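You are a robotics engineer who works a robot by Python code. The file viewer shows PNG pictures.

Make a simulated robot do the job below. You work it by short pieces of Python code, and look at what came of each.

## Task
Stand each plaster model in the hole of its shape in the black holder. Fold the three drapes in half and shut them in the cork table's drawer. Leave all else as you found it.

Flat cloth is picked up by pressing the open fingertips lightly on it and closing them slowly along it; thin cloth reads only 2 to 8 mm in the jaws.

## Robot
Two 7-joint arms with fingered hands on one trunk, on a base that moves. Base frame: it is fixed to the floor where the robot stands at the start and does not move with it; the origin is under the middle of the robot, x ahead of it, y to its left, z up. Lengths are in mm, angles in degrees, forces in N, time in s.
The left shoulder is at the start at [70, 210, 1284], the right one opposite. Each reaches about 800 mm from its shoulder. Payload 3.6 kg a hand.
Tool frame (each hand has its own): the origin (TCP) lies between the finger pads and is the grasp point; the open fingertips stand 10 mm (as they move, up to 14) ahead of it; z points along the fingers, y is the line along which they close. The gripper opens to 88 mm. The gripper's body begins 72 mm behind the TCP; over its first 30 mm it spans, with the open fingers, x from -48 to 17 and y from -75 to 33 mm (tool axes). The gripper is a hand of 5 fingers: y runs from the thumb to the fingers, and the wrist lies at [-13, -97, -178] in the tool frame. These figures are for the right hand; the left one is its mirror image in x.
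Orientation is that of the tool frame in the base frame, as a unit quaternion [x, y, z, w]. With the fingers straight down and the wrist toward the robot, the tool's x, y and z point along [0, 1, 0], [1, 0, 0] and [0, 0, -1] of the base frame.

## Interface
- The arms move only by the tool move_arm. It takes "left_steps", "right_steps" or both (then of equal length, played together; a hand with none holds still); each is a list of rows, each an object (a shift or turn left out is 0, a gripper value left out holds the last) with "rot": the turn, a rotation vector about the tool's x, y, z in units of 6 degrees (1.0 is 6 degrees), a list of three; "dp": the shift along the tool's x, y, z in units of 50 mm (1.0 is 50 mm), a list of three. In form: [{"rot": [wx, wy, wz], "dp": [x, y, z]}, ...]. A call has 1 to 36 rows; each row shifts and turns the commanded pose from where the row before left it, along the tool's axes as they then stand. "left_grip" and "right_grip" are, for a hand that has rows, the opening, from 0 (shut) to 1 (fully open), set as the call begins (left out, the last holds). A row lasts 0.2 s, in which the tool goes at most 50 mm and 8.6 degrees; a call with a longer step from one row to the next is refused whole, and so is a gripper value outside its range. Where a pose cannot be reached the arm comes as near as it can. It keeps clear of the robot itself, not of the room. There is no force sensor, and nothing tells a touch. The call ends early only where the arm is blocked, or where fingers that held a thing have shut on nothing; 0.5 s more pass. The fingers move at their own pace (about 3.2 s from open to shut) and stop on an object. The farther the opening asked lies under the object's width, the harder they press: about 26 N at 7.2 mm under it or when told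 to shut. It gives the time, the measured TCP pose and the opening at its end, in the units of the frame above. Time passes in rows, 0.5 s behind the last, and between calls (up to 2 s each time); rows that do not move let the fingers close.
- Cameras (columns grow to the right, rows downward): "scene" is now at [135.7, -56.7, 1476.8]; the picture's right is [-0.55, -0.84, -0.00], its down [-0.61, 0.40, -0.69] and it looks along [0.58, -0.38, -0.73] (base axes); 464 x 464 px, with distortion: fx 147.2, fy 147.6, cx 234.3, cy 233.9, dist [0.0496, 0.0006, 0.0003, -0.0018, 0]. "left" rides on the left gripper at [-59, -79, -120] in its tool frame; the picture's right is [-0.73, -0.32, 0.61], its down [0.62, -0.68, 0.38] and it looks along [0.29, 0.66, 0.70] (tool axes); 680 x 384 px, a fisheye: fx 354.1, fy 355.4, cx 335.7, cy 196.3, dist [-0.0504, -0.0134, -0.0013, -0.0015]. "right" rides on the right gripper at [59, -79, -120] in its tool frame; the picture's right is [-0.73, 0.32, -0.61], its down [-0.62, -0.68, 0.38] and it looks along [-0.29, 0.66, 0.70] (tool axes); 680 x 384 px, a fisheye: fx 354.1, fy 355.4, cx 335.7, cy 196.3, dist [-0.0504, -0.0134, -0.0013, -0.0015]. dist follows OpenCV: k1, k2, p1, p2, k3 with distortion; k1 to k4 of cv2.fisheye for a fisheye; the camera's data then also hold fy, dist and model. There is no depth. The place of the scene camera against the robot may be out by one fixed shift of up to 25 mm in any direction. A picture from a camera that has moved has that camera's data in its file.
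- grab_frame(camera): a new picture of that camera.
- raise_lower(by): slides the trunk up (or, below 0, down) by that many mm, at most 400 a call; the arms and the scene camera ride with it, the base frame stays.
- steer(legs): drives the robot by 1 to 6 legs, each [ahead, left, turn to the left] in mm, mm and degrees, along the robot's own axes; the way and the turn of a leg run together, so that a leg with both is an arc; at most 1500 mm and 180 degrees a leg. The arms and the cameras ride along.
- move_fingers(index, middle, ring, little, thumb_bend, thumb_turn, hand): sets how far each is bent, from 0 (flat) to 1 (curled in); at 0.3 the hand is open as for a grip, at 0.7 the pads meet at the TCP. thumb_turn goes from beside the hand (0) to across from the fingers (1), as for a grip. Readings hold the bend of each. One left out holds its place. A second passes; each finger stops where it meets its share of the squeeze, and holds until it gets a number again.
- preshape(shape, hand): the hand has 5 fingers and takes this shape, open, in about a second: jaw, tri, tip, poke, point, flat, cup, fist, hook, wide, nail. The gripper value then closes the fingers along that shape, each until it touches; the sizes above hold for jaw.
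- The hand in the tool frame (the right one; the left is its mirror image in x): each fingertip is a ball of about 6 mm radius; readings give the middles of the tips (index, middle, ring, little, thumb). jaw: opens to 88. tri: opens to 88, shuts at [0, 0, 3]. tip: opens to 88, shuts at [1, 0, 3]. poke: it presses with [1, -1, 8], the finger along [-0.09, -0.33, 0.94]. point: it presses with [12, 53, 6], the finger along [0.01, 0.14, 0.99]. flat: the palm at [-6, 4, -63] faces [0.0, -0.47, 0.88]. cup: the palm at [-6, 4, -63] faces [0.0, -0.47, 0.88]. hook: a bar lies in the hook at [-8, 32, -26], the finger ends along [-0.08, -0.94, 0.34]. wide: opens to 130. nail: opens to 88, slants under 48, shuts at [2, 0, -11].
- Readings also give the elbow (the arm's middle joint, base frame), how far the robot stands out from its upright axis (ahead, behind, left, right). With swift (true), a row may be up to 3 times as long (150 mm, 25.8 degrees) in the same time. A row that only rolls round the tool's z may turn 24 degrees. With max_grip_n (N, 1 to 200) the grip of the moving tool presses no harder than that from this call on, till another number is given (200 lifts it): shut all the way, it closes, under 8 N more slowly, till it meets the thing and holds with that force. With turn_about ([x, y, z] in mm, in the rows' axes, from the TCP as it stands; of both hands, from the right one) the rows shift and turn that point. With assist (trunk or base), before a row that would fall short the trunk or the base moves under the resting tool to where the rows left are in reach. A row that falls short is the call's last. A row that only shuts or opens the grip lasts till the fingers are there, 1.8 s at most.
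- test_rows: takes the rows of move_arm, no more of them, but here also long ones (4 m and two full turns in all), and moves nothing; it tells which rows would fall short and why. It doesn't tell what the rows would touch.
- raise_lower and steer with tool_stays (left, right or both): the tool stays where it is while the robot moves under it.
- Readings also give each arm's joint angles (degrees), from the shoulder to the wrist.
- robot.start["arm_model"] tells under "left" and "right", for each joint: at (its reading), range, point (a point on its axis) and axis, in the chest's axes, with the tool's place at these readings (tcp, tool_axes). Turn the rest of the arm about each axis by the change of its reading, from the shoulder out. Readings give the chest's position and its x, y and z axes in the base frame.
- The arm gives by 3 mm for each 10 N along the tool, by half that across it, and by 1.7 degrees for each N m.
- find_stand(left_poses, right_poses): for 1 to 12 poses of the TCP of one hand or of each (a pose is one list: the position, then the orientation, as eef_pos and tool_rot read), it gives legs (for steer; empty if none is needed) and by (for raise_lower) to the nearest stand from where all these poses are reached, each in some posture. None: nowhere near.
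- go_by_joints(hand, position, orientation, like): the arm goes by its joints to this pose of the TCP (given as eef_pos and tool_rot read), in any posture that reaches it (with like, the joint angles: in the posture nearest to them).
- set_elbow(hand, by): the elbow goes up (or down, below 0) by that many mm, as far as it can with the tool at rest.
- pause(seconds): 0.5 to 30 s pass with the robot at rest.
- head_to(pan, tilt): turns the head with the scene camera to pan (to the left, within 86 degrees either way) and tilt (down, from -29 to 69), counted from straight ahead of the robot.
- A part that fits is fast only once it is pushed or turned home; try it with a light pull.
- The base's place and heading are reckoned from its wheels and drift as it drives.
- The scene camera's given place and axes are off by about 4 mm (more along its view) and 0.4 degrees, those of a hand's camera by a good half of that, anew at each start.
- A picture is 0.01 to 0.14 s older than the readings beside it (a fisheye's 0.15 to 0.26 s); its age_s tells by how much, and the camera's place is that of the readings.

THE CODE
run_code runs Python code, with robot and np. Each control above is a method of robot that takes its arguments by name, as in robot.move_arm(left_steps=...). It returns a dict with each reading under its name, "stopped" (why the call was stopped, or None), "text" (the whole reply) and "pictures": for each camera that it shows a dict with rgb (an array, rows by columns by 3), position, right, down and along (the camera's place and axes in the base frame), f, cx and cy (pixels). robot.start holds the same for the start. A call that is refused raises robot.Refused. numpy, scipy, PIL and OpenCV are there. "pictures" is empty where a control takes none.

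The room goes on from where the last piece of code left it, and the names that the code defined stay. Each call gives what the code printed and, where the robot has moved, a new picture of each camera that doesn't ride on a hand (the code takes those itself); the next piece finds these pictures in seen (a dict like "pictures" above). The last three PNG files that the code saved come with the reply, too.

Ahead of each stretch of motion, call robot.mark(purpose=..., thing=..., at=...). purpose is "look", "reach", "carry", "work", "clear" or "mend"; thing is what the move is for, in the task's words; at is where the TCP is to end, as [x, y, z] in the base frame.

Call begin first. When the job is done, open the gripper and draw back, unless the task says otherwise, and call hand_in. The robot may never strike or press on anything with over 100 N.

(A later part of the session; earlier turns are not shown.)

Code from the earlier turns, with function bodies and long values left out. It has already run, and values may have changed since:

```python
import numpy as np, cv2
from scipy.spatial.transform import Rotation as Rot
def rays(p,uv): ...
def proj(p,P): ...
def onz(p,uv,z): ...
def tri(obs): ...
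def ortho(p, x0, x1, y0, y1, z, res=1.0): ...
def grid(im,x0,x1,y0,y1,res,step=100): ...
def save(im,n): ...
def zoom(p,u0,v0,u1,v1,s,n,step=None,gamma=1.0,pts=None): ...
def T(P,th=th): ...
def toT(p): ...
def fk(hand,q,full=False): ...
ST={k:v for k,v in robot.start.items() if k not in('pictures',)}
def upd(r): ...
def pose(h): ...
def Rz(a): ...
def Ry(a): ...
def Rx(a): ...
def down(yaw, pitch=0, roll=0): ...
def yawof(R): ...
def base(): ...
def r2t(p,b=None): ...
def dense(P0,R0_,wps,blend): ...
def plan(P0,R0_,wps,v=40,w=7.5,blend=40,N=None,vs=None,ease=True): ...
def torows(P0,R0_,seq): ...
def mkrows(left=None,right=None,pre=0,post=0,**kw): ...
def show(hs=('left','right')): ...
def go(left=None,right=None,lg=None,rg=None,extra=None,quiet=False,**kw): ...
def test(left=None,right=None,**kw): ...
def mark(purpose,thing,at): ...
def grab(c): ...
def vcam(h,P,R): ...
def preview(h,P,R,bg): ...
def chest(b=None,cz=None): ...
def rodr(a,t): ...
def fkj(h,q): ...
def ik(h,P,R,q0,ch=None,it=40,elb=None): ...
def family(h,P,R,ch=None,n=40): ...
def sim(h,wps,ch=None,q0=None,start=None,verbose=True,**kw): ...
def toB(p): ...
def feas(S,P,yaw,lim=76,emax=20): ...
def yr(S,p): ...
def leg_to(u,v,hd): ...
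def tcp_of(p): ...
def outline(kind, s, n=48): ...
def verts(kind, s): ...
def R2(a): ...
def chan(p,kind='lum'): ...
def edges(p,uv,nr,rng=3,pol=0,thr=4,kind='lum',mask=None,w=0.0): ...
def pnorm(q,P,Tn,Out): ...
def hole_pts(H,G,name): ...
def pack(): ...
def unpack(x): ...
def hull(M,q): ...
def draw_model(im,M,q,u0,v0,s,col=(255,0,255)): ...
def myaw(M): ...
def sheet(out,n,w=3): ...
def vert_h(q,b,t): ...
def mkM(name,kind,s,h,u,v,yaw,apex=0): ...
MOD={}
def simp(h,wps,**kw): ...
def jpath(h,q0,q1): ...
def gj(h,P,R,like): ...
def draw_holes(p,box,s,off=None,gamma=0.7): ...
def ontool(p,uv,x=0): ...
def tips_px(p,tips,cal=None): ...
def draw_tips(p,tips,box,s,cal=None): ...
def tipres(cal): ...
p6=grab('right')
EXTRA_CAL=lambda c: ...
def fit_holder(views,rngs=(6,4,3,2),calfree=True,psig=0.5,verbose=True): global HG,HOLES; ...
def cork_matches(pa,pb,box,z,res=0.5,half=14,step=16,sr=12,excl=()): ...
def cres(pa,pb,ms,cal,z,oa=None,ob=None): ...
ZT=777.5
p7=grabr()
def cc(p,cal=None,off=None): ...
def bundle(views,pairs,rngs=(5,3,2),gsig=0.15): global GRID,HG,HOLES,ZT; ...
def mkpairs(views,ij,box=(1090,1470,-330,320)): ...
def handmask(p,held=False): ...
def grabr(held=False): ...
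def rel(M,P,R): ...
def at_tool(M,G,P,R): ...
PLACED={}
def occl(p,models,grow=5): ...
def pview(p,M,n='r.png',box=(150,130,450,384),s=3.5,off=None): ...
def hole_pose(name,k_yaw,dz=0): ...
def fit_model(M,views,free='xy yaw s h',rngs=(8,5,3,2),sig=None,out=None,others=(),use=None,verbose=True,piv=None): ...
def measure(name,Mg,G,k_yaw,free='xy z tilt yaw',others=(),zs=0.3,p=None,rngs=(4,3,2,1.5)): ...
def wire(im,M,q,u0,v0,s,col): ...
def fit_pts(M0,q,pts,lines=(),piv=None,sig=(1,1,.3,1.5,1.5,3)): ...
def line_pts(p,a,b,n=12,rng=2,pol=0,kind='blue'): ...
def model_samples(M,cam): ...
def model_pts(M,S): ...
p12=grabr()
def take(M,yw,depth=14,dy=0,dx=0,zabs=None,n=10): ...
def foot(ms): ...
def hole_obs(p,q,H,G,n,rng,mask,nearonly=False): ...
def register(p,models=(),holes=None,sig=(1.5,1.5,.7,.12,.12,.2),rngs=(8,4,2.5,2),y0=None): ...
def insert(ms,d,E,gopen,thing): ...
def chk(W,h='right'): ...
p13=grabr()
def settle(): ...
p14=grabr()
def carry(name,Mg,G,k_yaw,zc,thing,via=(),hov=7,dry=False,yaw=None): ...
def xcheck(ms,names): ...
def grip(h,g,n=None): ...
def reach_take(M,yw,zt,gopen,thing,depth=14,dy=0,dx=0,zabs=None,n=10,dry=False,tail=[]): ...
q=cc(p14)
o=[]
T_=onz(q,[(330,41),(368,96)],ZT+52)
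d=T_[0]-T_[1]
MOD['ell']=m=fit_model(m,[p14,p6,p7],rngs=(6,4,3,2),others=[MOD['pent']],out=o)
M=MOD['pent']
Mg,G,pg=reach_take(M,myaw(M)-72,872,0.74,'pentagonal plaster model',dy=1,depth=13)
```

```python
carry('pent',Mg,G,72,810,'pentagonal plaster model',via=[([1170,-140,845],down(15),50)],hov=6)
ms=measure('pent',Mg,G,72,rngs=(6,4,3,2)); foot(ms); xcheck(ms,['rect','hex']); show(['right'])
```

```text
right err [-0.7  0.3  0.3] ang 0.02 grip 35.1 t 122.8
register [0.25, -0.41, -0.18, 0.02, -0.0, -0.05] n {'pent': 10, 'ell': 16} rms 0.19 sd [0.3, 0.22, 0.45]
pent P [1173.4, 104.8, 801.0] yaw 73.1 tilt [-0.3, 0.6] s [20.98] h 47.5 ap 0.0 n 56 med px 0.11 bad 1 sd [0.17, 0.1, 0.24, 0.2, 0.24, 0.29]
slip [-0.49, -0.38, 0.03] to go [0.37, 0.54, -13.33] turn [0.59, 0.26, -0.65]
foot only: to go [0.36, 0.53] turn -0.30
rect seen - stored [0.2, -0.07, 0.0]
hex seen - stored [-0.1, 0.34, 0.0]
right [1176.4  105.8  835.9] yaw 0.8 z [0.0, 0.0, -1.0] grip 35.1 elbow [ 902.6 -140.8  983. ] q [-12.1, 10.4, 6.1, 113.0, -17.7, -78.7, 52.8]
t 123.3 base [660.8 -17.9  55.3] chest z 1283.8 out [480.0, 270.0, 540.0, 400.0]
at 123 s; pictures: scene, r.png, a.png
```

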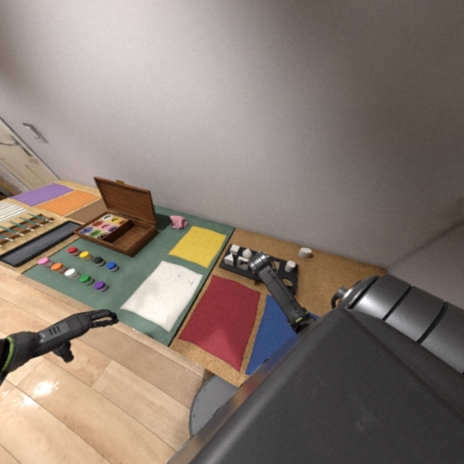

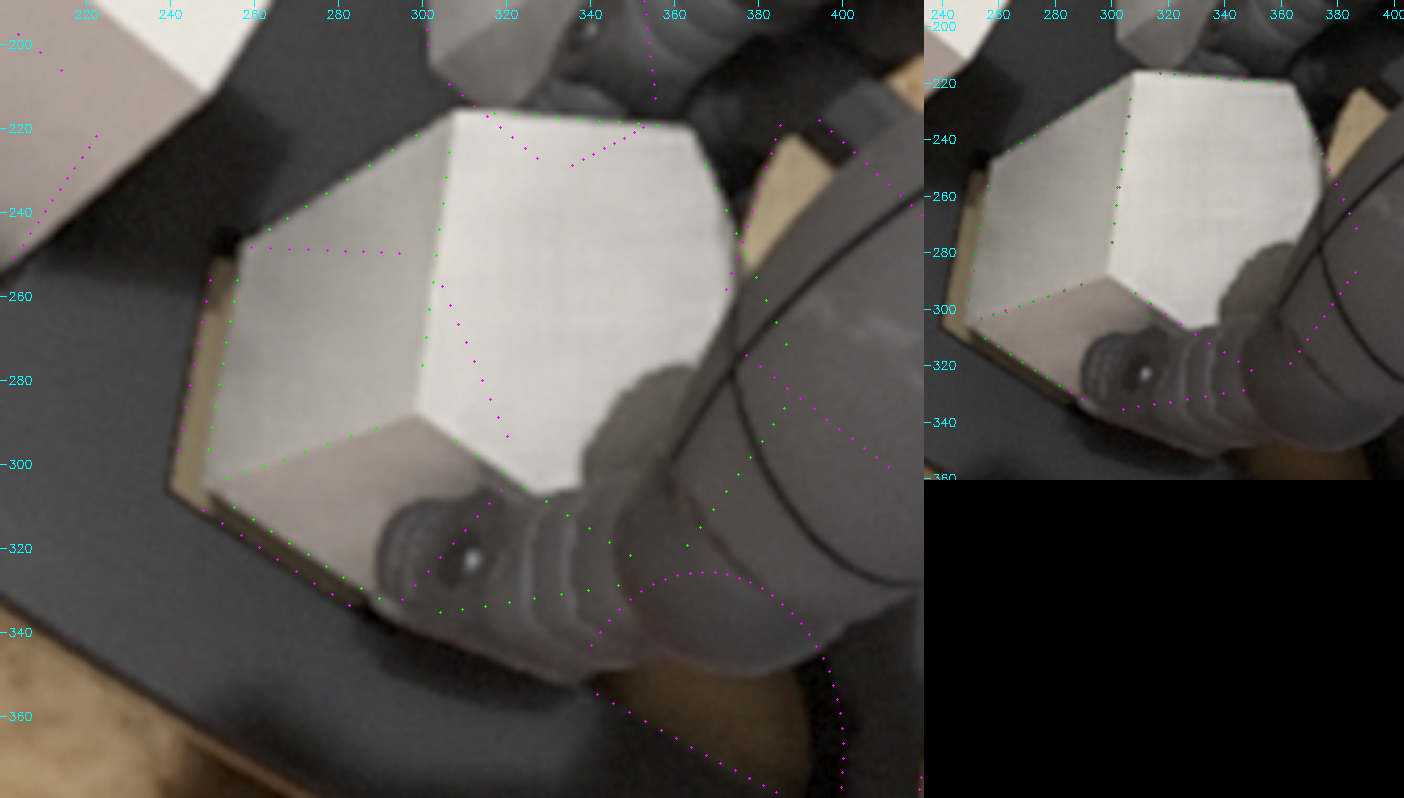

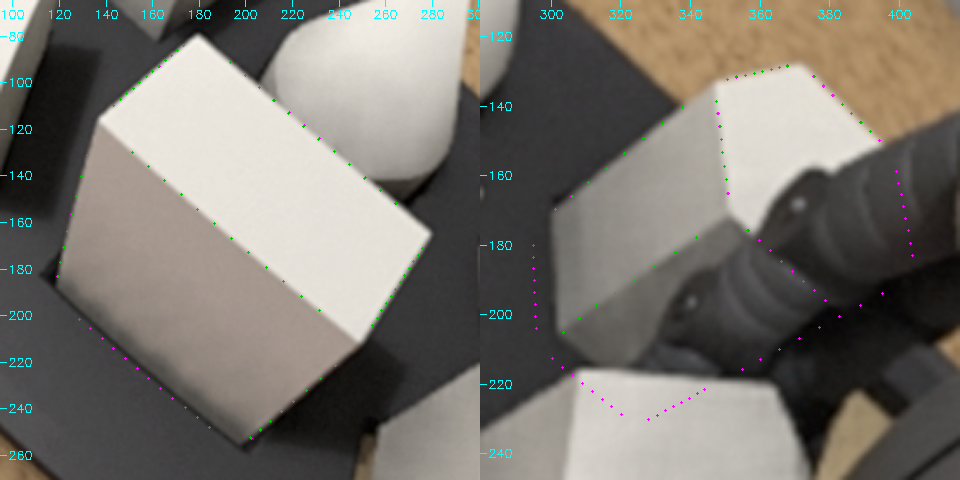

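```python
insert(ms,ms['d'],[0,0,-0.5],0.645,'pentagonal plaster model')
```

```text
stopped None err [ 0.2  0.1 -0.2]
register [-0.28, 0.16, 0.01, -0.02, -0.01, 0.01] n {'ell': 18} rms 0.22 sd [0.62, 0.81, 0.6]
pent P [1173.5, 106.1, 787.6] yaw 72.6 tilt [-0.2, 0.6] s [20.98] h 47.5 ap 0.0 n 40 med px 0.27 bad 2 sd [0.13]
right width 57.6 tips [[8.6, 34.2, 3.4], [-6.7, 35.0, 2.4], [-0.1, -34.5, 2.8]] t 126.5
register [-0.21, 0.06, 0.04, -0.02, -0.01, 0.01] n {'ell': 18} rms 0.20 sd [0.61, 0.81, 0.6]
pent P [1173.4, 106.2, 787.0] yaw 73.8 tilt [0.0, 0.0] s [20.98] h 47.5 ap 0.0 n 41 med px 0.16 bad 0 sd [0.38, 0.19, 0.51, 0.37]
at 127 s; pictures: scene, r.png
```

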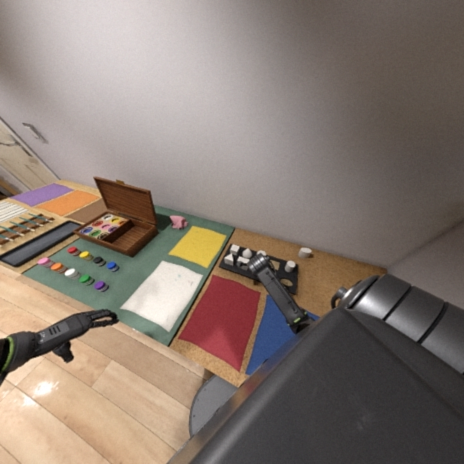

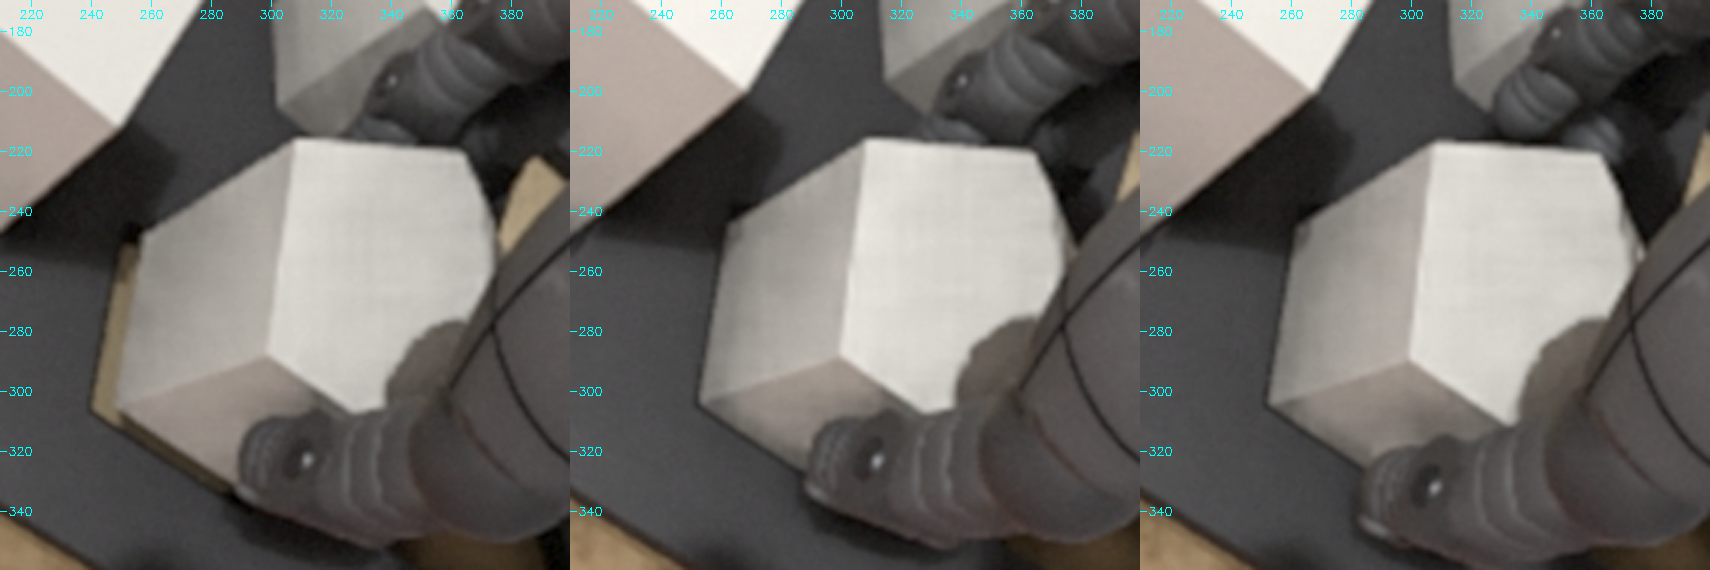

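```python
M=MOD['pyr']; P,R=pose('right'); Rg=down(myaw(M)); Pc=M['P']+Rg@np.array([0,-1.5,0])
W=[(P+[0,0,30],R,6),([1180,40,868],down(10),25),([Pc[0],Pc[1],868],Rg,10),([Pc[0],Pc[1],842],Rg)]
chk(W+[([Pc[0],Pc[1],798],Rg),([Pc[0],Pc[1],875],Rg),([1248,32,875],down(0.4)),([1248,32,807],down(.4))])
```

```text
[1177.  106.  852.] yaw    0 err 0.0 q [ -8.  -3.  16. 115. -23. -77.  37.] elb [854. -85. 977.] margin j6 4
   [1180   40  868] yaw   10 err 0.0 q [-19.   4.  24. 124.  -5. -74.  27.] elb [ 855. -158.  987.] margin j6 5
   [1229. -349.  868.] yaw   40 err 0.2 q [-61.  31.  60.  75. 104. -50. -66.] elb [ 896. -354. 1149.] margin j1 2
   [1229. -349.  842.] yaw   40 err 0.0 q [-57.  31.  57.  71. 104. -50. -70.] elb [ 903. -345. 1134.] margin j1 9
   [1229. -349.  798.] yaw   40 err 0.0 q [-49.  32.  54.  61. 104. -50. -77.] elb [ 918. -327. 1109.] margin j1 13
   [1229. -349.  875.] yaw   40 err 0.0 q [-62.  31.  60.  77. 104. -50. -65.] elb [ 895. -356. 1154.] margin j1 4
   [1248   32  875] yaw    0 err 0.2 q [-16.  24.  18. 114.   0. -79.  49.] elb [ 954. -194. 1011.] margin j1 0
   [1248   32  807] yaw    0 err 0.0 q [-15.  21.  15. 102.  -4. -67.  52.] elb [ 941. -185. 1004.] margin j6 5
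every row is in reach
at 127 s; pictures: scene
```

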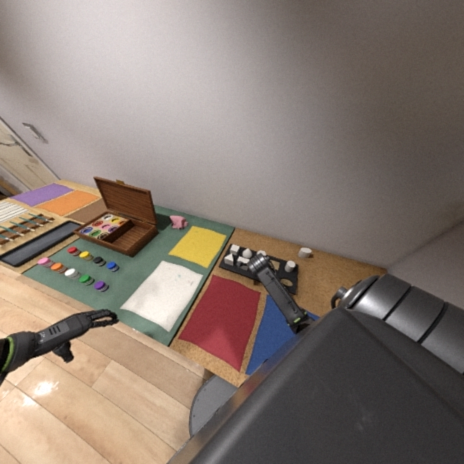

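```python
mark('reach','pyramid plaster model',[Pc[0],Pc[1],798])
go(right=W,vs=[20,36,42,18],post=1); settle()
p15=grabr(); o=[]
m=fit_model(M,[p15],free='xy yaw s h apex',out=o,rngs=(6,4,3,2))
MOD['semi']=fit_model(MOD['semi'],[p13,p15],out=o,rngs=(5,3,2))
assert np.linalg.norm(m['P']-M['P'])<4
MOD['pyr']=M=m; Rg=down(myaw(M)); Pg=M['P']+Rg@np.array([0,-1.5,0])+[0,0,19.3]; P,R=pose('right')
go(right=[([Pg[0],Pg[1],P[2]-10],Rg,4),(Pg,Rg)],v=10,rg=0.78)
print(ST['right_fingertips'])
grip('right',0,10); pg=grabr(True)
Mg=fit_model(M,[pg],free='xy z tilt yaw',sig=dict(z=0.3,tilt=0.5,xy=2,yaw=3),out=o,rngs=(6,4,3,2)); G=rel(Mg,*tcp_of(pg)); print('in hand',G[0]); sheet(o,'a.png',4); show(['right'])
```

```text
right err [ 0.2 -1.4 -1.1] ang 0.28 grip 57.0 t 130.2
pyr P [1228.4, -347.0, 778.8] yaw 39.7 tilt [0.0, 0.0] s [24.55] h 21.8 ap 46.4 n 97 med px 0.17 bad 5 sd [0.28, 0.07, 0.17, 0.15, 0.42, 0.63]
semi P [1147.5, -308.0, 778.8] yaw 92.5 tilt [0.0, 0.0] s [25.94, 0.0] h 52.3 ap 0.0 n 151 med px 0.23 bad 25 sd [0.11, 0.09, 0.22, 0.08, 0.27]
right err [0.7 0.5 0.1] ang 0.32 grip 69.3 t 132.3
[[6.8, 39.5, 3.4], [-6.9, 40.1, 4.2], [-20.9, -4.9, -47.0], [-30.1, -6.1, -53.5], [-0.5, -41.4, 3.3]]
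right width 44.7 tips [[7.6, 28.4, 3.1], [-7.7, 28.1, 2.9], [0.1, -30.3, 3.2]] t 134.4
pyr P [1227.5, -347.6, 779.0] yaw 40.0 tilt [-0.1, -0.4] s [24.55] h 21.8 ap 46.4 n 69 med px 0.12 bad 0 sd [0.2, 0.1, 0.25, 0.17, 0.31, 0.17]
in hand [ 0.2 -0.2 19. ]
right [1228.  -347.5  798. ] yaw 39.8 z [0.001, 0.002, -1.0] grip 44.7 elbow [ 911.3 -307.9 1081. ] q [-42.1, 26.8, 64.0, 62.5, 89.6, -57.7, -75.8]
t 134.4 base [660.8 -17.9  55.3] chest z 1283.6 out [480.0, 270.0, 540.0, 710.0]
at 134 s; pictures: scene, a.png
```

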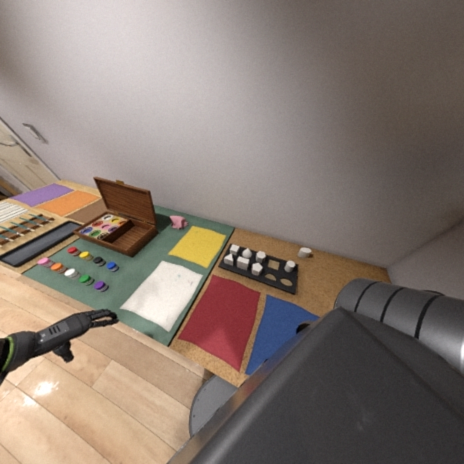

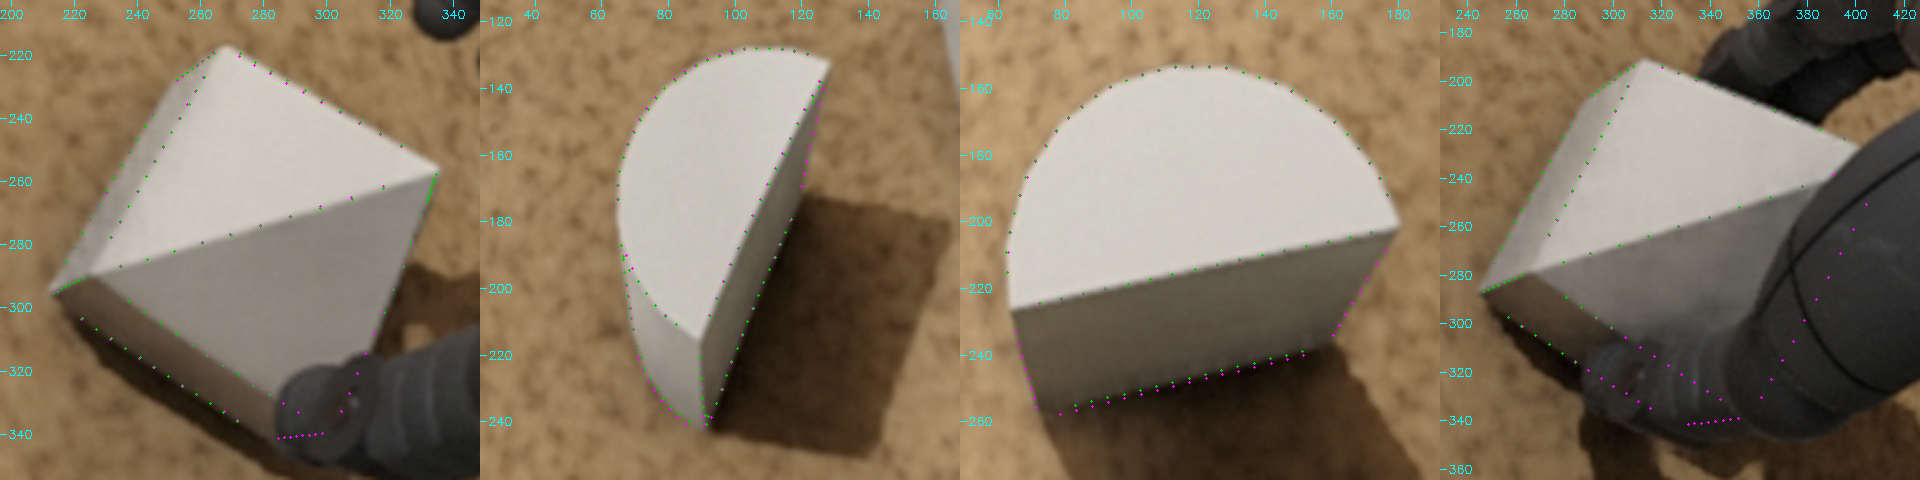

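```python
carry('pyr',Mg,G,0,853,'pyramid plaster model',dry=True)
carry('pyr',Mg,G,0,853,'pyramid plaster model',hov=6)
ms=measure('pyr',Mg,G,0,rngs=(6,4,3,2)); foot(ms); xcheck(ms,['pent','hex']); show(['right'])
```

```text
[1228. -348.  872.] yaw   40 err 0.0 q [-51.  26.  69.  77.  90. -61. -64.] elb [ 888. -333. 1110.] margin j1 15
   [1248.   32.  872.] yaw    0 err 0.1 q [ -9.  10.  27. 113.  -6. -77.  33.] elb [ 912. -136.  984.] margin j6 4
   [1248.   32.  821.] yaw    0 err 0.0 q [-10.   8.  26. 105.  -9. -68.  35.] elb [ 903. -135.  983.] margin j6 9
every row is in reach
right err [-1.5  0.6 -0.5] ang 0.40 grip 44.1 t 138.7
register [-0.37, 0.08, 0.01, 0.0, 0.0, 0.03] n {'pyr': 9, 'semi': 10} rms 0.16 sd [0.2, 0.21, 0.69]
pyr P [1245.9, 33.2, 800.6] yaw 1.2 tilt [-0.1, -0.9] s [24.55] h 21.8 ap 46.4 n 67 med px 0.14 bad 2 sd [0.18, 0.09, 0.25, 0.28, 0.33, 0.18]
slip [-0.29, -0.09, 0.18] to go [2.15, -1.02, -12.94] turn [-0.9, 0.07, -0.8]
foot only: to go [2.25, -1.02] turn -0.49
pent seen - stored [-0.31, -0.46, 0.0]
hex seen - stored [-0.61, -0.3, 0.0]
right [1246.2   33.   819.5] yaw 0.6 z [-0.004, -0.002, -1.0] grip 44.1 elbow [ 911.7 -151.3  987. ] q [-12.5, 11.6, 22.6, 105.5, -7.1, -68.3, 39.3]
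t 139.2 base [660.8 -17.9  55.3] chest z 1283.6 out [480.0, 270.0, 540.0, 510.0]
at 139 s; pictures: scene, r.png, a.png
```

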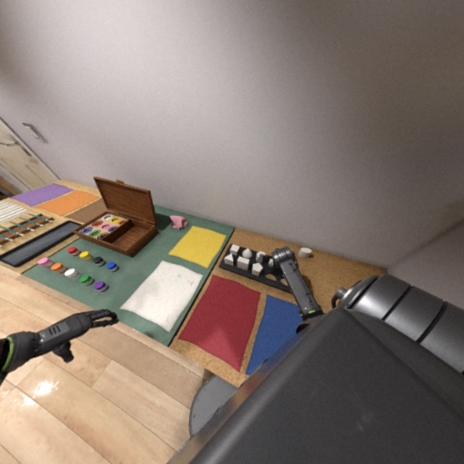

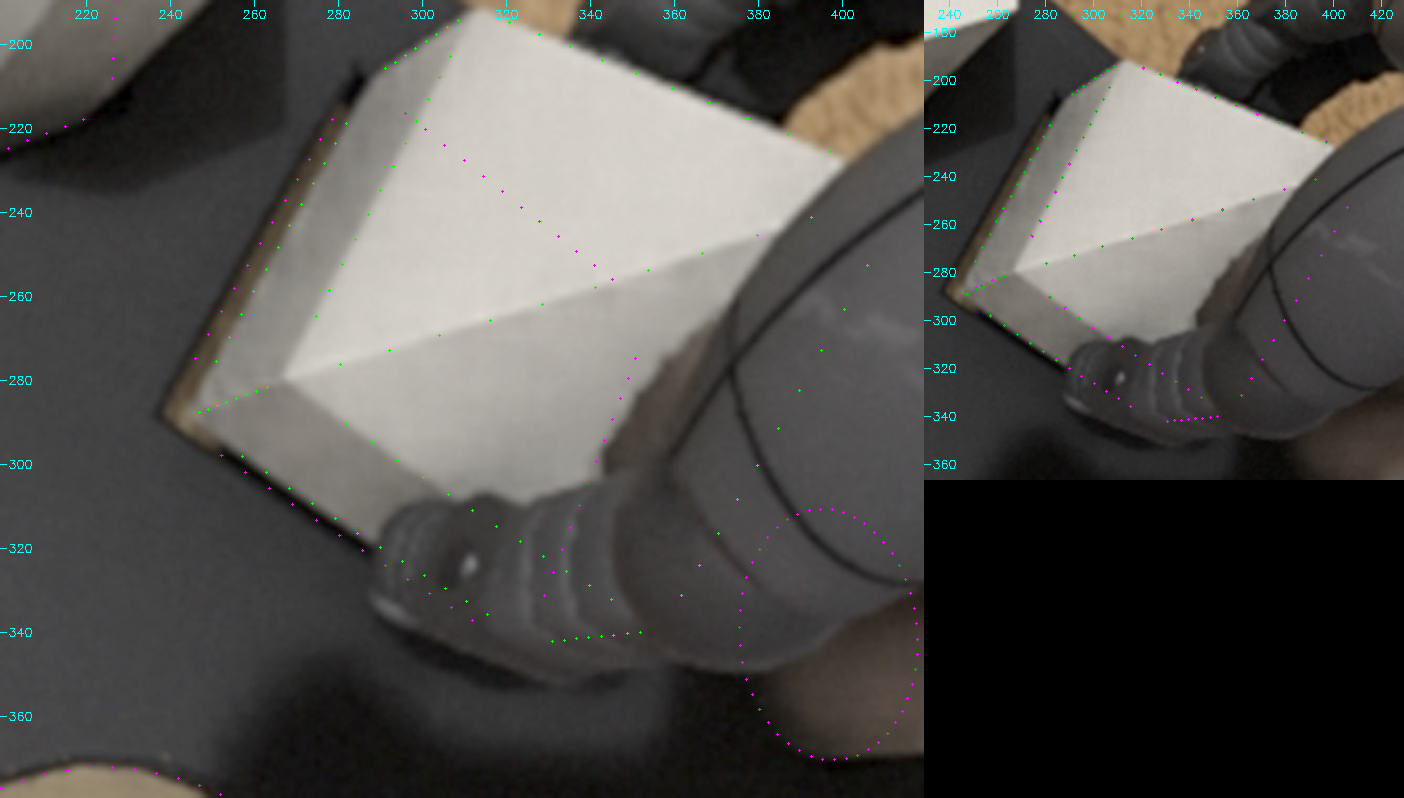

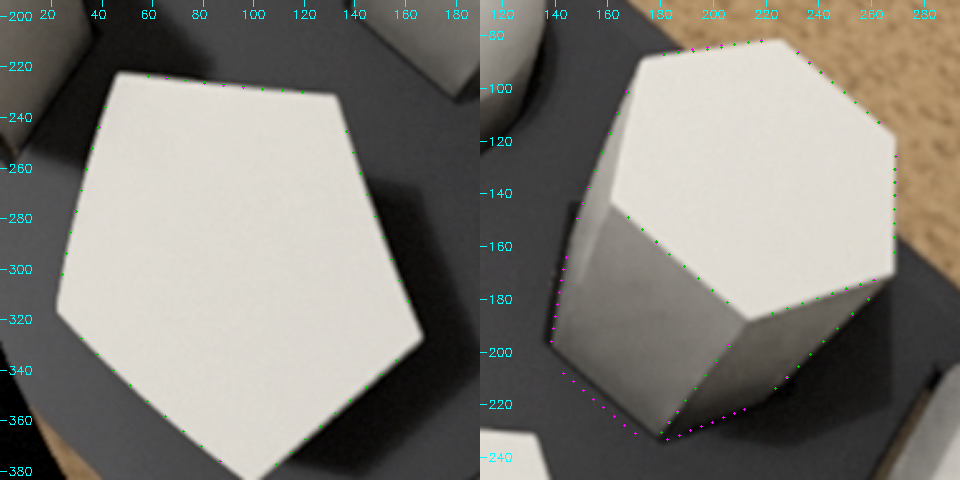

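```python
insert(ms,[1.9,-0.85,ms['d'][2]],[0,0,-0.6],0.76,'pyramid plaster model')
```

```text
stopped None err [ 0.  -0.   1.6]
register [-0.3, -0.07, -0.0, -0.0, 0.0, 0.0] n {'semi': 5} rms 0.16 sd [0.39, 0.75, 0.69]
pyr P [1247.9, 32.2, 789.1] yaw 0.8 tilt [-0.3, -0.8] s [24.55] h 21.8 ap 46.4 n 49 med px 0.36 bad 6 sd [0.16]
right width 66.6 tips [[7.6, 38.5, 3.9], [-8.9, 41.8, 2.7], [-0.3, -35.8, 3.1]] t 142.6
register: nothing
pyr P [1246.7, 31.8, 788.6] yaw 0.9 tilt [0.0, 0.0] s [24.55] h 21.8 ap 46.4 n 48 med px 0.25 bad 4 sd [0.34, 0.17, 0.49, 0.24]
at 143 s; pictures: scene, r.png
```

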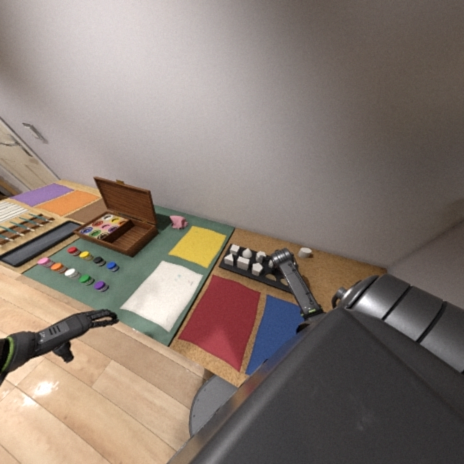

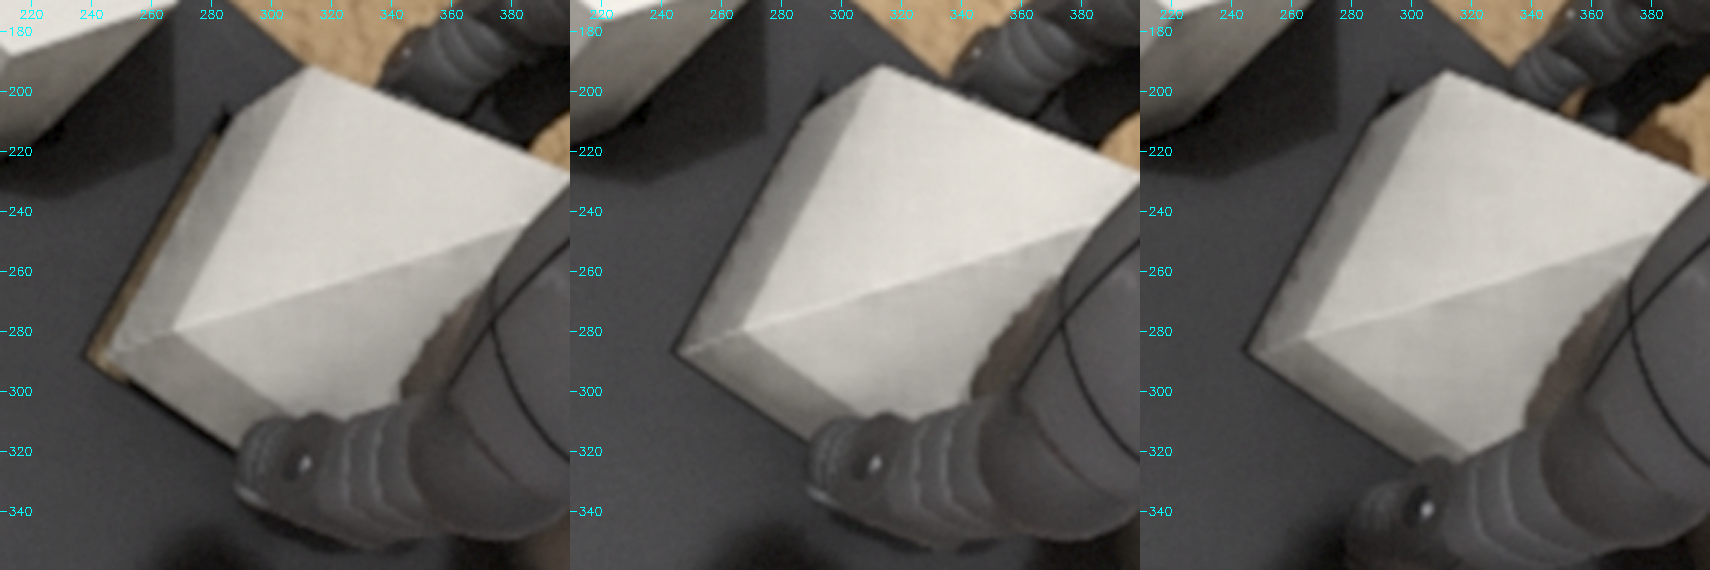

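```python
M=MOD['semi']; M['s']=[26.3,0.]; M['h']=51.
reach_take(M,myaw(M),872,0.55,'',dry=True,dy=14,tail=[([1147,-294,848],down(92.5)),([1160,-130,848],down(35),30),([1174,32,848],down(0)),([1174,32,825],down(0))])
```

```text
[1249.   32.  872.] yaw    0 err 0.0 q [-12.  15.  23. 113.  -4. -78.  39.] elb [ 927. -159.  993.] margin j6 3
   [1147. -294.  872.] yaw   92 err 0.2 q [ -66.   32.   55.   82.  110.  -74. -106.] elb [ 898. -363. 1169.] margin j1 0
   [1147. -294.  846.] yaw   92 err 0.0 q [ -62.   33.   52.   78.  109.  -73. -109.] elb [ 905. -356. 1155.] margin j1 4
   [1147. -294.  816.] yaw   92 err 0.0 q [ -58.   34.   48.   72.  108.  -72. -112.] elb [ 913. -346. 1138.] margin j1 8
   [1147 -294  848] yaw   92 err 0.0 q [ -63.   33.   52.   78.  109.  -73. -108.] elb [ 904. -357. 1157.] margin j1 3
   [1160 -130  848] yaw   35 err 0.3 q [-56.  19.  40. 118.  46. -41.  -4.] elb [ 840. -329. 1108.] margin j1 0
   [1174   32  848] yaw    0 err 0.1 q [-17.  -4.  26. 121. -15. -72.  31.] elb [ 826. -125.  983.] margin j6 9
   [1174   32  825] yaw    0 err 0.0 q [-17.  -5.  26. 117. -16. -67.  32.] elb [ 823. -126.  984.] margin j6 14
every row is in reach
at 143 s; pictures: scene
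```

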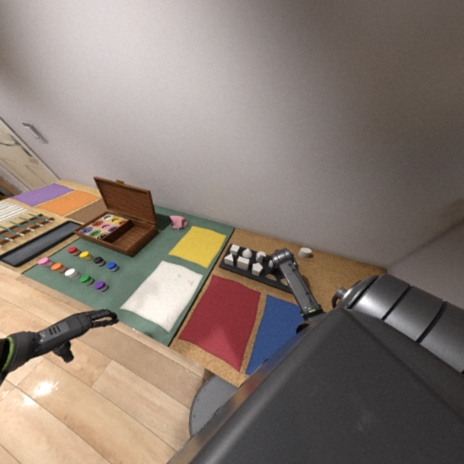

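```python
def take(M,yw,depth=14,dy=0,dx=0,zabs=None,n=10,g2=None):
    Rg=down(yw); Pg=M['P']+[0,0,M['h']-depth]+Rg@np.array([dx,dy,0])
    if zabs: Pg[2]=zabs
    P,R=pose('right'); ztop=M['P'][2]+M['h']+14
    W=[(Pg,Rg)]
    if P[2]>ztop+3 and (np.linalg.norm(P[:2]-Pg[:2])>2.5 or abs(yawof(R)-yw)>3): W=[([Pg[0],Pg[1],ztop],Rg,5)]+W
    go(right=W,v=15,rg=g2); grip('right',0,n)
    p=grabr(True); o=[]
    Mg=fit_model(M,[p],free='xy z tilt yaw',sig=dict(z=0.3,tilt=0.5,xy=2,yaw=3),out=o,rngs=(6,4,3,2)); G=rel(Mg,*tcp_of(p)); print('in hand',G[0]); sheet(o,'a.png')
    return Mg,G,p
def reach_take(M,yw,zt,gopen,thing,depth=14,dy=0,dx=0,zabs=None,n=10,dry=False,tail=[],g2=None):
    P,R=pose('right'); Rg=down(yw); Pg=M['P']+[0,0,M['h']-depth]+Rg@np.array([dx,dy,0])
    ztop=max(M['P'][2]+M['h']+16,Pg[2]+25)
    W=[([P[0],P[1],zt],R,min(18,(zt-P[2])*.25)),([Pg[0],Pg[1],zt],Rg,min(15,max(zt-ztop,4))),([Pg[0],Pg[1],min(ztop,zt-5)],Rg,0)]
    if dry: chk(W+[(Pg,Rg)]+tail); return
    mark('reach',thing,Pg)
    go(right=W,vs=[24,42,20],rg=gopen,post=1); settle()
    p=grabr(); o=[]; m=fit_model(M,[p],free='xy yaw s h',sig=dict(xy=3,yaw=3,s=.4,h=1.5),out=o,rngs=(6,4,3,2)); sheet(o,'b.png')
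    assert np.linalg.norm(m['P']-M['P'])<5
    dyaw=0 if M['kind']=='circ' else myaw(m)-myaw(M)
    return take(m,yw+dyaw,depth,dy,dx,zabs,n,g2)
Mg,G,pg=reach_take(M,myaw(M),872,None,'half cylinder plaster model',dy=13.5,depth=13,g2=0.52); show(['right'])
```

```text
STOPPED stopped in row 3 (right hand): the held thing left the tool; the commanded pose is now the measured one
right err [101.3 325.7   1.1] ang 92.45 grip 66.9 t 143.5
Traceback (most recent call last):
  File "code85", line 19, in reach_take
    p=grabr(); o=[]; m=fit_model(M,[p],free='xy yaw s h',sig=dict(xy=3,yaw=3,s=.4,h=1.5),out=o,rngs=(6,4,3,2)); sheet(o,'b.png')
                       ~~~~~~~~~^^^^^^^^^^^^^^^^^^^^^^^^^^^^^^^^^^^^^^^^^^^^^^^^^^^^^^^^^^^^^^^^^^^^^^^^^^^^^^
  File "code42", line 33, in fit_model
    so=least_squares(res,y,max_nfev=30); y=so.x
  File "code42", line 32, in res
    r=raw(y); return np.r_[np.sign(r)*c*np.sqrt(np.log1p((r/c)**2))/max(0.7,c),y/sv[act]]
  File "code42", line 30, in raw
    m=mk(y); return np.concatenate([((proj(q,model_pts(m,S))-mm)*nr).sum(1) for q,(S,mm,nr) in zip(qs,obs) if len(S)])
                    ~~~~~~~~~~~~~~^^^^^^^^^^^^^^^^^^^^^^^^^^^^^^^^^^^^^^^^^^^^^^^^^^^^^^^^^^^^^^^^^^^^^^^^^^^^^^^^^^^^
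ValueError: need at least one array to concatenate
at 144 s; pictures: scene
```

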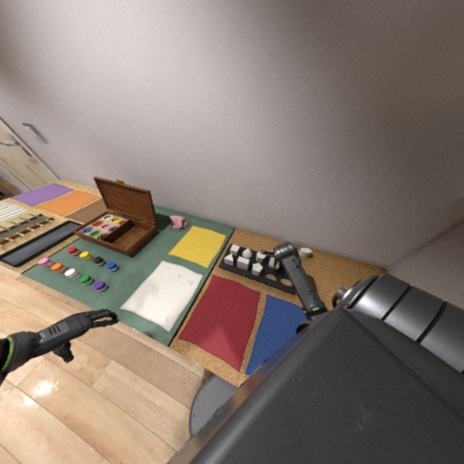

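```python
show(['right']); p=grabr(); off,_=register(p,[]); o=[]
for n in('pyr','hex','pent'):
    m=fit_model(PLACED[n],[dict(p=p,off=off)],free='xy z yaw tilt',sig=dict(z=3,xy=1,yaw=2,tilt=2),use=('top','crease','sil'),rngs=(5,3,2),out=o)
sheet(o,'a.png'); zoom(p,0,0,680,384,2,'r.png')
```

```text
right [1248.4   31.3  846.9] yaw 0.0 z [-0.006, -0.001, -1.0] grip 66.9 elbow [ 920.8 -158.6  990. ] q [-12.7, 13.9, 22.6, 109.8, -5.3, -73.6, 39.9]
t 144.1 base [660.8 -17.9  55.3] chest z 1283.9 out [480.0, 270.0, 540.0, 520.0]
register [-0.25, 0.14, -0.02, 0.0, 0.0, -0.0] n {'semi': 12} rms 0.17 sd [0.24, 0.45, 0.69]
pyr P [1248.2, 32.1, 790.3] yaw 1.3 tilt [-1.2, 1.2] s [24.55] h 21.8 ap 46.4 n 62 med px 0.20 bad 0 sd [0.32, 0.18, 0.73, 0.51, 0.58, 0.22]
hex P [1246.9, 106.2, 787.6] yaw 60.9 tilt [0.1, 0.0] s [20.63] h 53.6 ap 0.0 n 64 med px 0.08 bad 0 sd [0.4, 0.16, 0.32, 0.22, 0.33, 0.29]
pent P [1173.3, 106.0, 787.4] yaw 73.1 tilt [-0.3, -0.4] s [20.98] h 47.5 ap 0.0 n 45 med px 0.06 bad 0 sd [0.77, 0.77, 0.29, 0.99, 0.99, 0.36]
at 144 s; pictures: a.png, r.png
```

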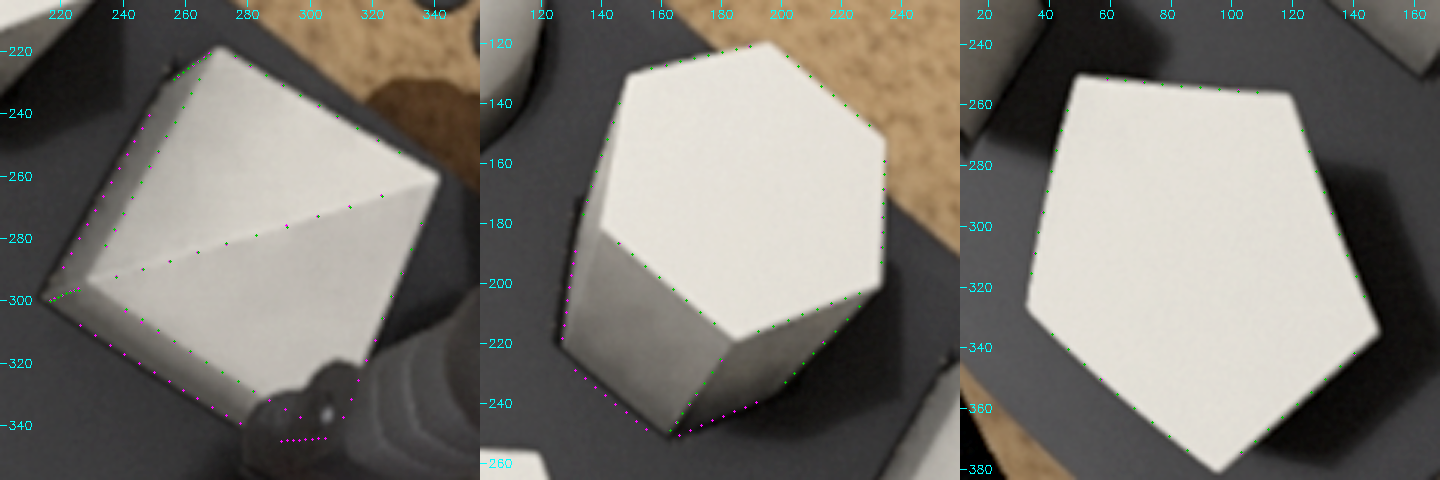

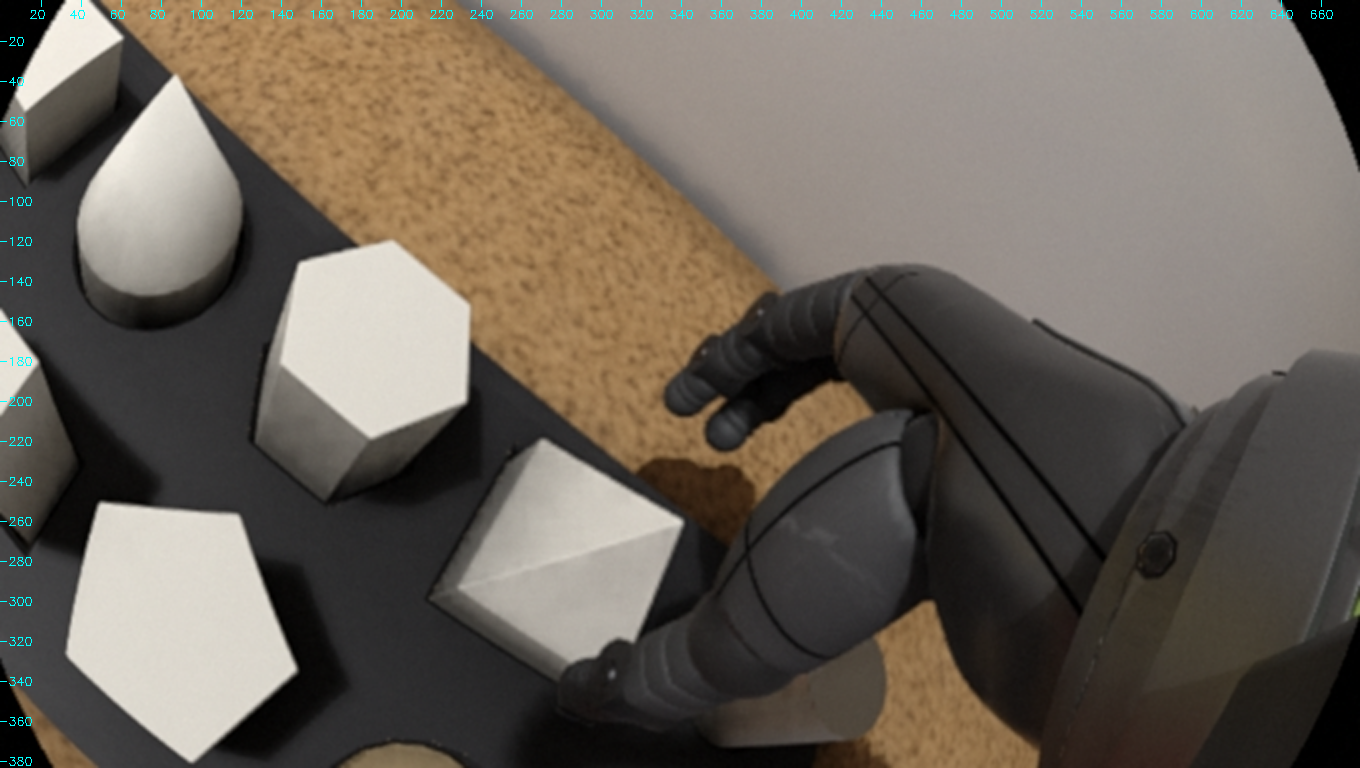

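```python
pPyr=p
def go(left=None,right=None,lg=None,rg=None,extra=None,quiet=False,strict=True,**kw):
    a=mkrows(left,right,**kw)
    if lg is not None: a['left_grip']=float(lg)
    if rg is not None: a['right_grip']=float(rg)
    if extra: a.update(extra)
    r=upd(robot.move_arm(**a))
    for h,w in(('left',left),('right',right)):
        if w is not None and not quiet:
            p,R=pose(h); print(h,'err',p-np.array(w[-1][0]),'ang %.2f'%np.degrees(Rot.from_matrix(R.T@w[-1][1]).magnitude()),'grip',ST[h+'_grip_width'],'t',ST['t'])
    if r['stopped']:
        print('STOPPED',r['stopped'])
        if strict: raise RuntimeError('stopped')
    return r
M=MOD['semi']
Mg,G,pg=reach_take(M,myaw(M),872,None,'half cylinder plaster model',dy=13.5,depth=13,g2=0.52); show(['right'])
```

```text
right err [-0.2 -0.4 -0.9] ang 0.32 grip 66.9 t 148.4
semi P [1146.4, -307.1, 778.8] yaw 92.3 tilt [0.0, 0.0] s [26.53, 0.0] h 49.7 ap 0.0 n 69 med px 0.14 bad 3 sd [0.24, 0.14, 0.36, 0.18, 0.33]
right err [0.1 0.1 0.2] ang 0.24 grip 44.1 t 150.0
right width 22.5 tips [[6.8, 16.1, 3.1], [-6.9, 15.5, 3.1], [-0.1, -17.7, 1.9]] t 152.1
semi P [1146.0, -307.9, 778.8] yaw 91.2 tilt [0.0, -0.1] s [26.53, 0.0] h 49.7 ap 0.0 n 53 med px 0.11 bad 2 sd [0.16, 0.2, 0.26, 0.24, 0.24, 0.47]
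in hand [ -0.4 -12.9  36.5]
right [1146.  -293.7  815.3] yaw 92.3 z [0.001, -0.004, -1.0] grip 22.5 elbow [ 904.6 -342.2 1126. ] q [-55.6, 30.6, 51.4, 73.8, 103.0, -74.6, -110.5]
t 152.1 base [660.8 -17.9  55.3] chest z 1283.4 out [480.0, 270.0, 540.0, 680.0]
at 152 s; pictures: scene, b.png, a.png
```

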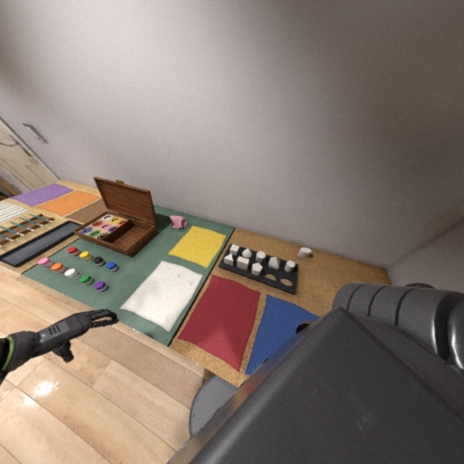

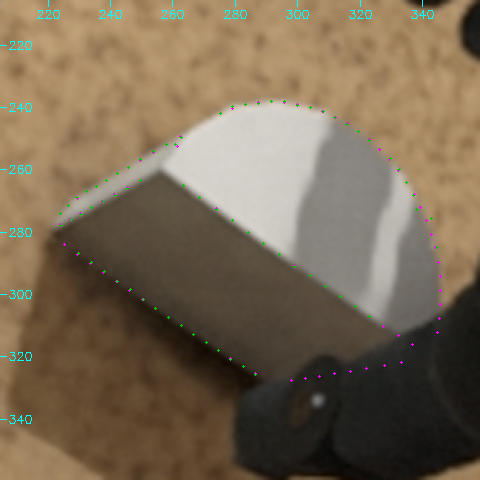

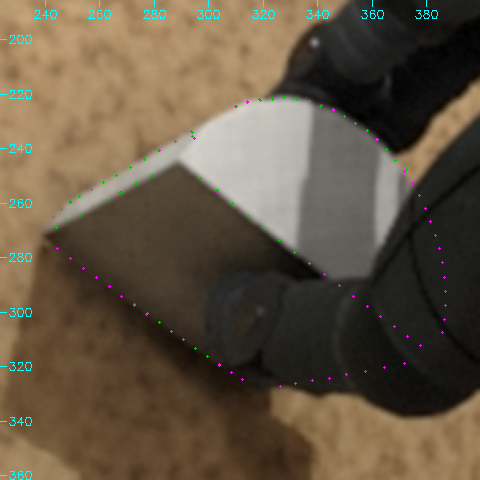

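```python
zoom(pg,180,0,480,170,4.5,'b.png',step=10)
carry('semi',Mg,G,0,812,'half cylinder plaster model',via=[([1160,-130,848.5],down(30),30)],hov=6)
ms=measure('semi',Mg,G,0,rngs=(6,4,3,2)); foot(ms); xcheck(ms,['pent','hex','rect']); show(['right'])
```

```text
right err [-1.3 -0.5  2.2] ang 0.66 grip 22.2 t 156.8
register: nothing
semi P [1159.9, 31.6, 803.0] yaw 1.0 tilt [-0.4, -0.6] s [26.53, 0.0] h 49.7 ap 0.0 n 62 med px 0.12 bad 10 sd [0.18, 0.14, 0.26, 0.33, 0.19, 0.41]
slip [-0.31, 0.34, 0.09] to go [1.16, -0.01, -15.32] turn [-0.6, 0.45, -0.53]
foot only: to go [1.18, 0.03] turn -0.46
pent seen - stored [0.07, -0.21, 0.0]
hex seen - stored [-0.49, -0.23, 0.0]
rect seen - stored [0.17, 0.26, 0.0]
right [1172.7   31.7  839.4] yaw 2.2 z [-0.001, 0.006, -1.0] grip 22.2 elbow [ 855.2 -177.2  993. ] q [-22.6, 6.0, 18.8, 120.6, -11.2, -71.7, 41.8]
t 157.3 base [660.8 -17.9  55.3] chest z 1284.2 out [480.0, 270.0, 540.0, 440.0]
at 157 s; pictures: scene, b.png, r.png, a.png
```

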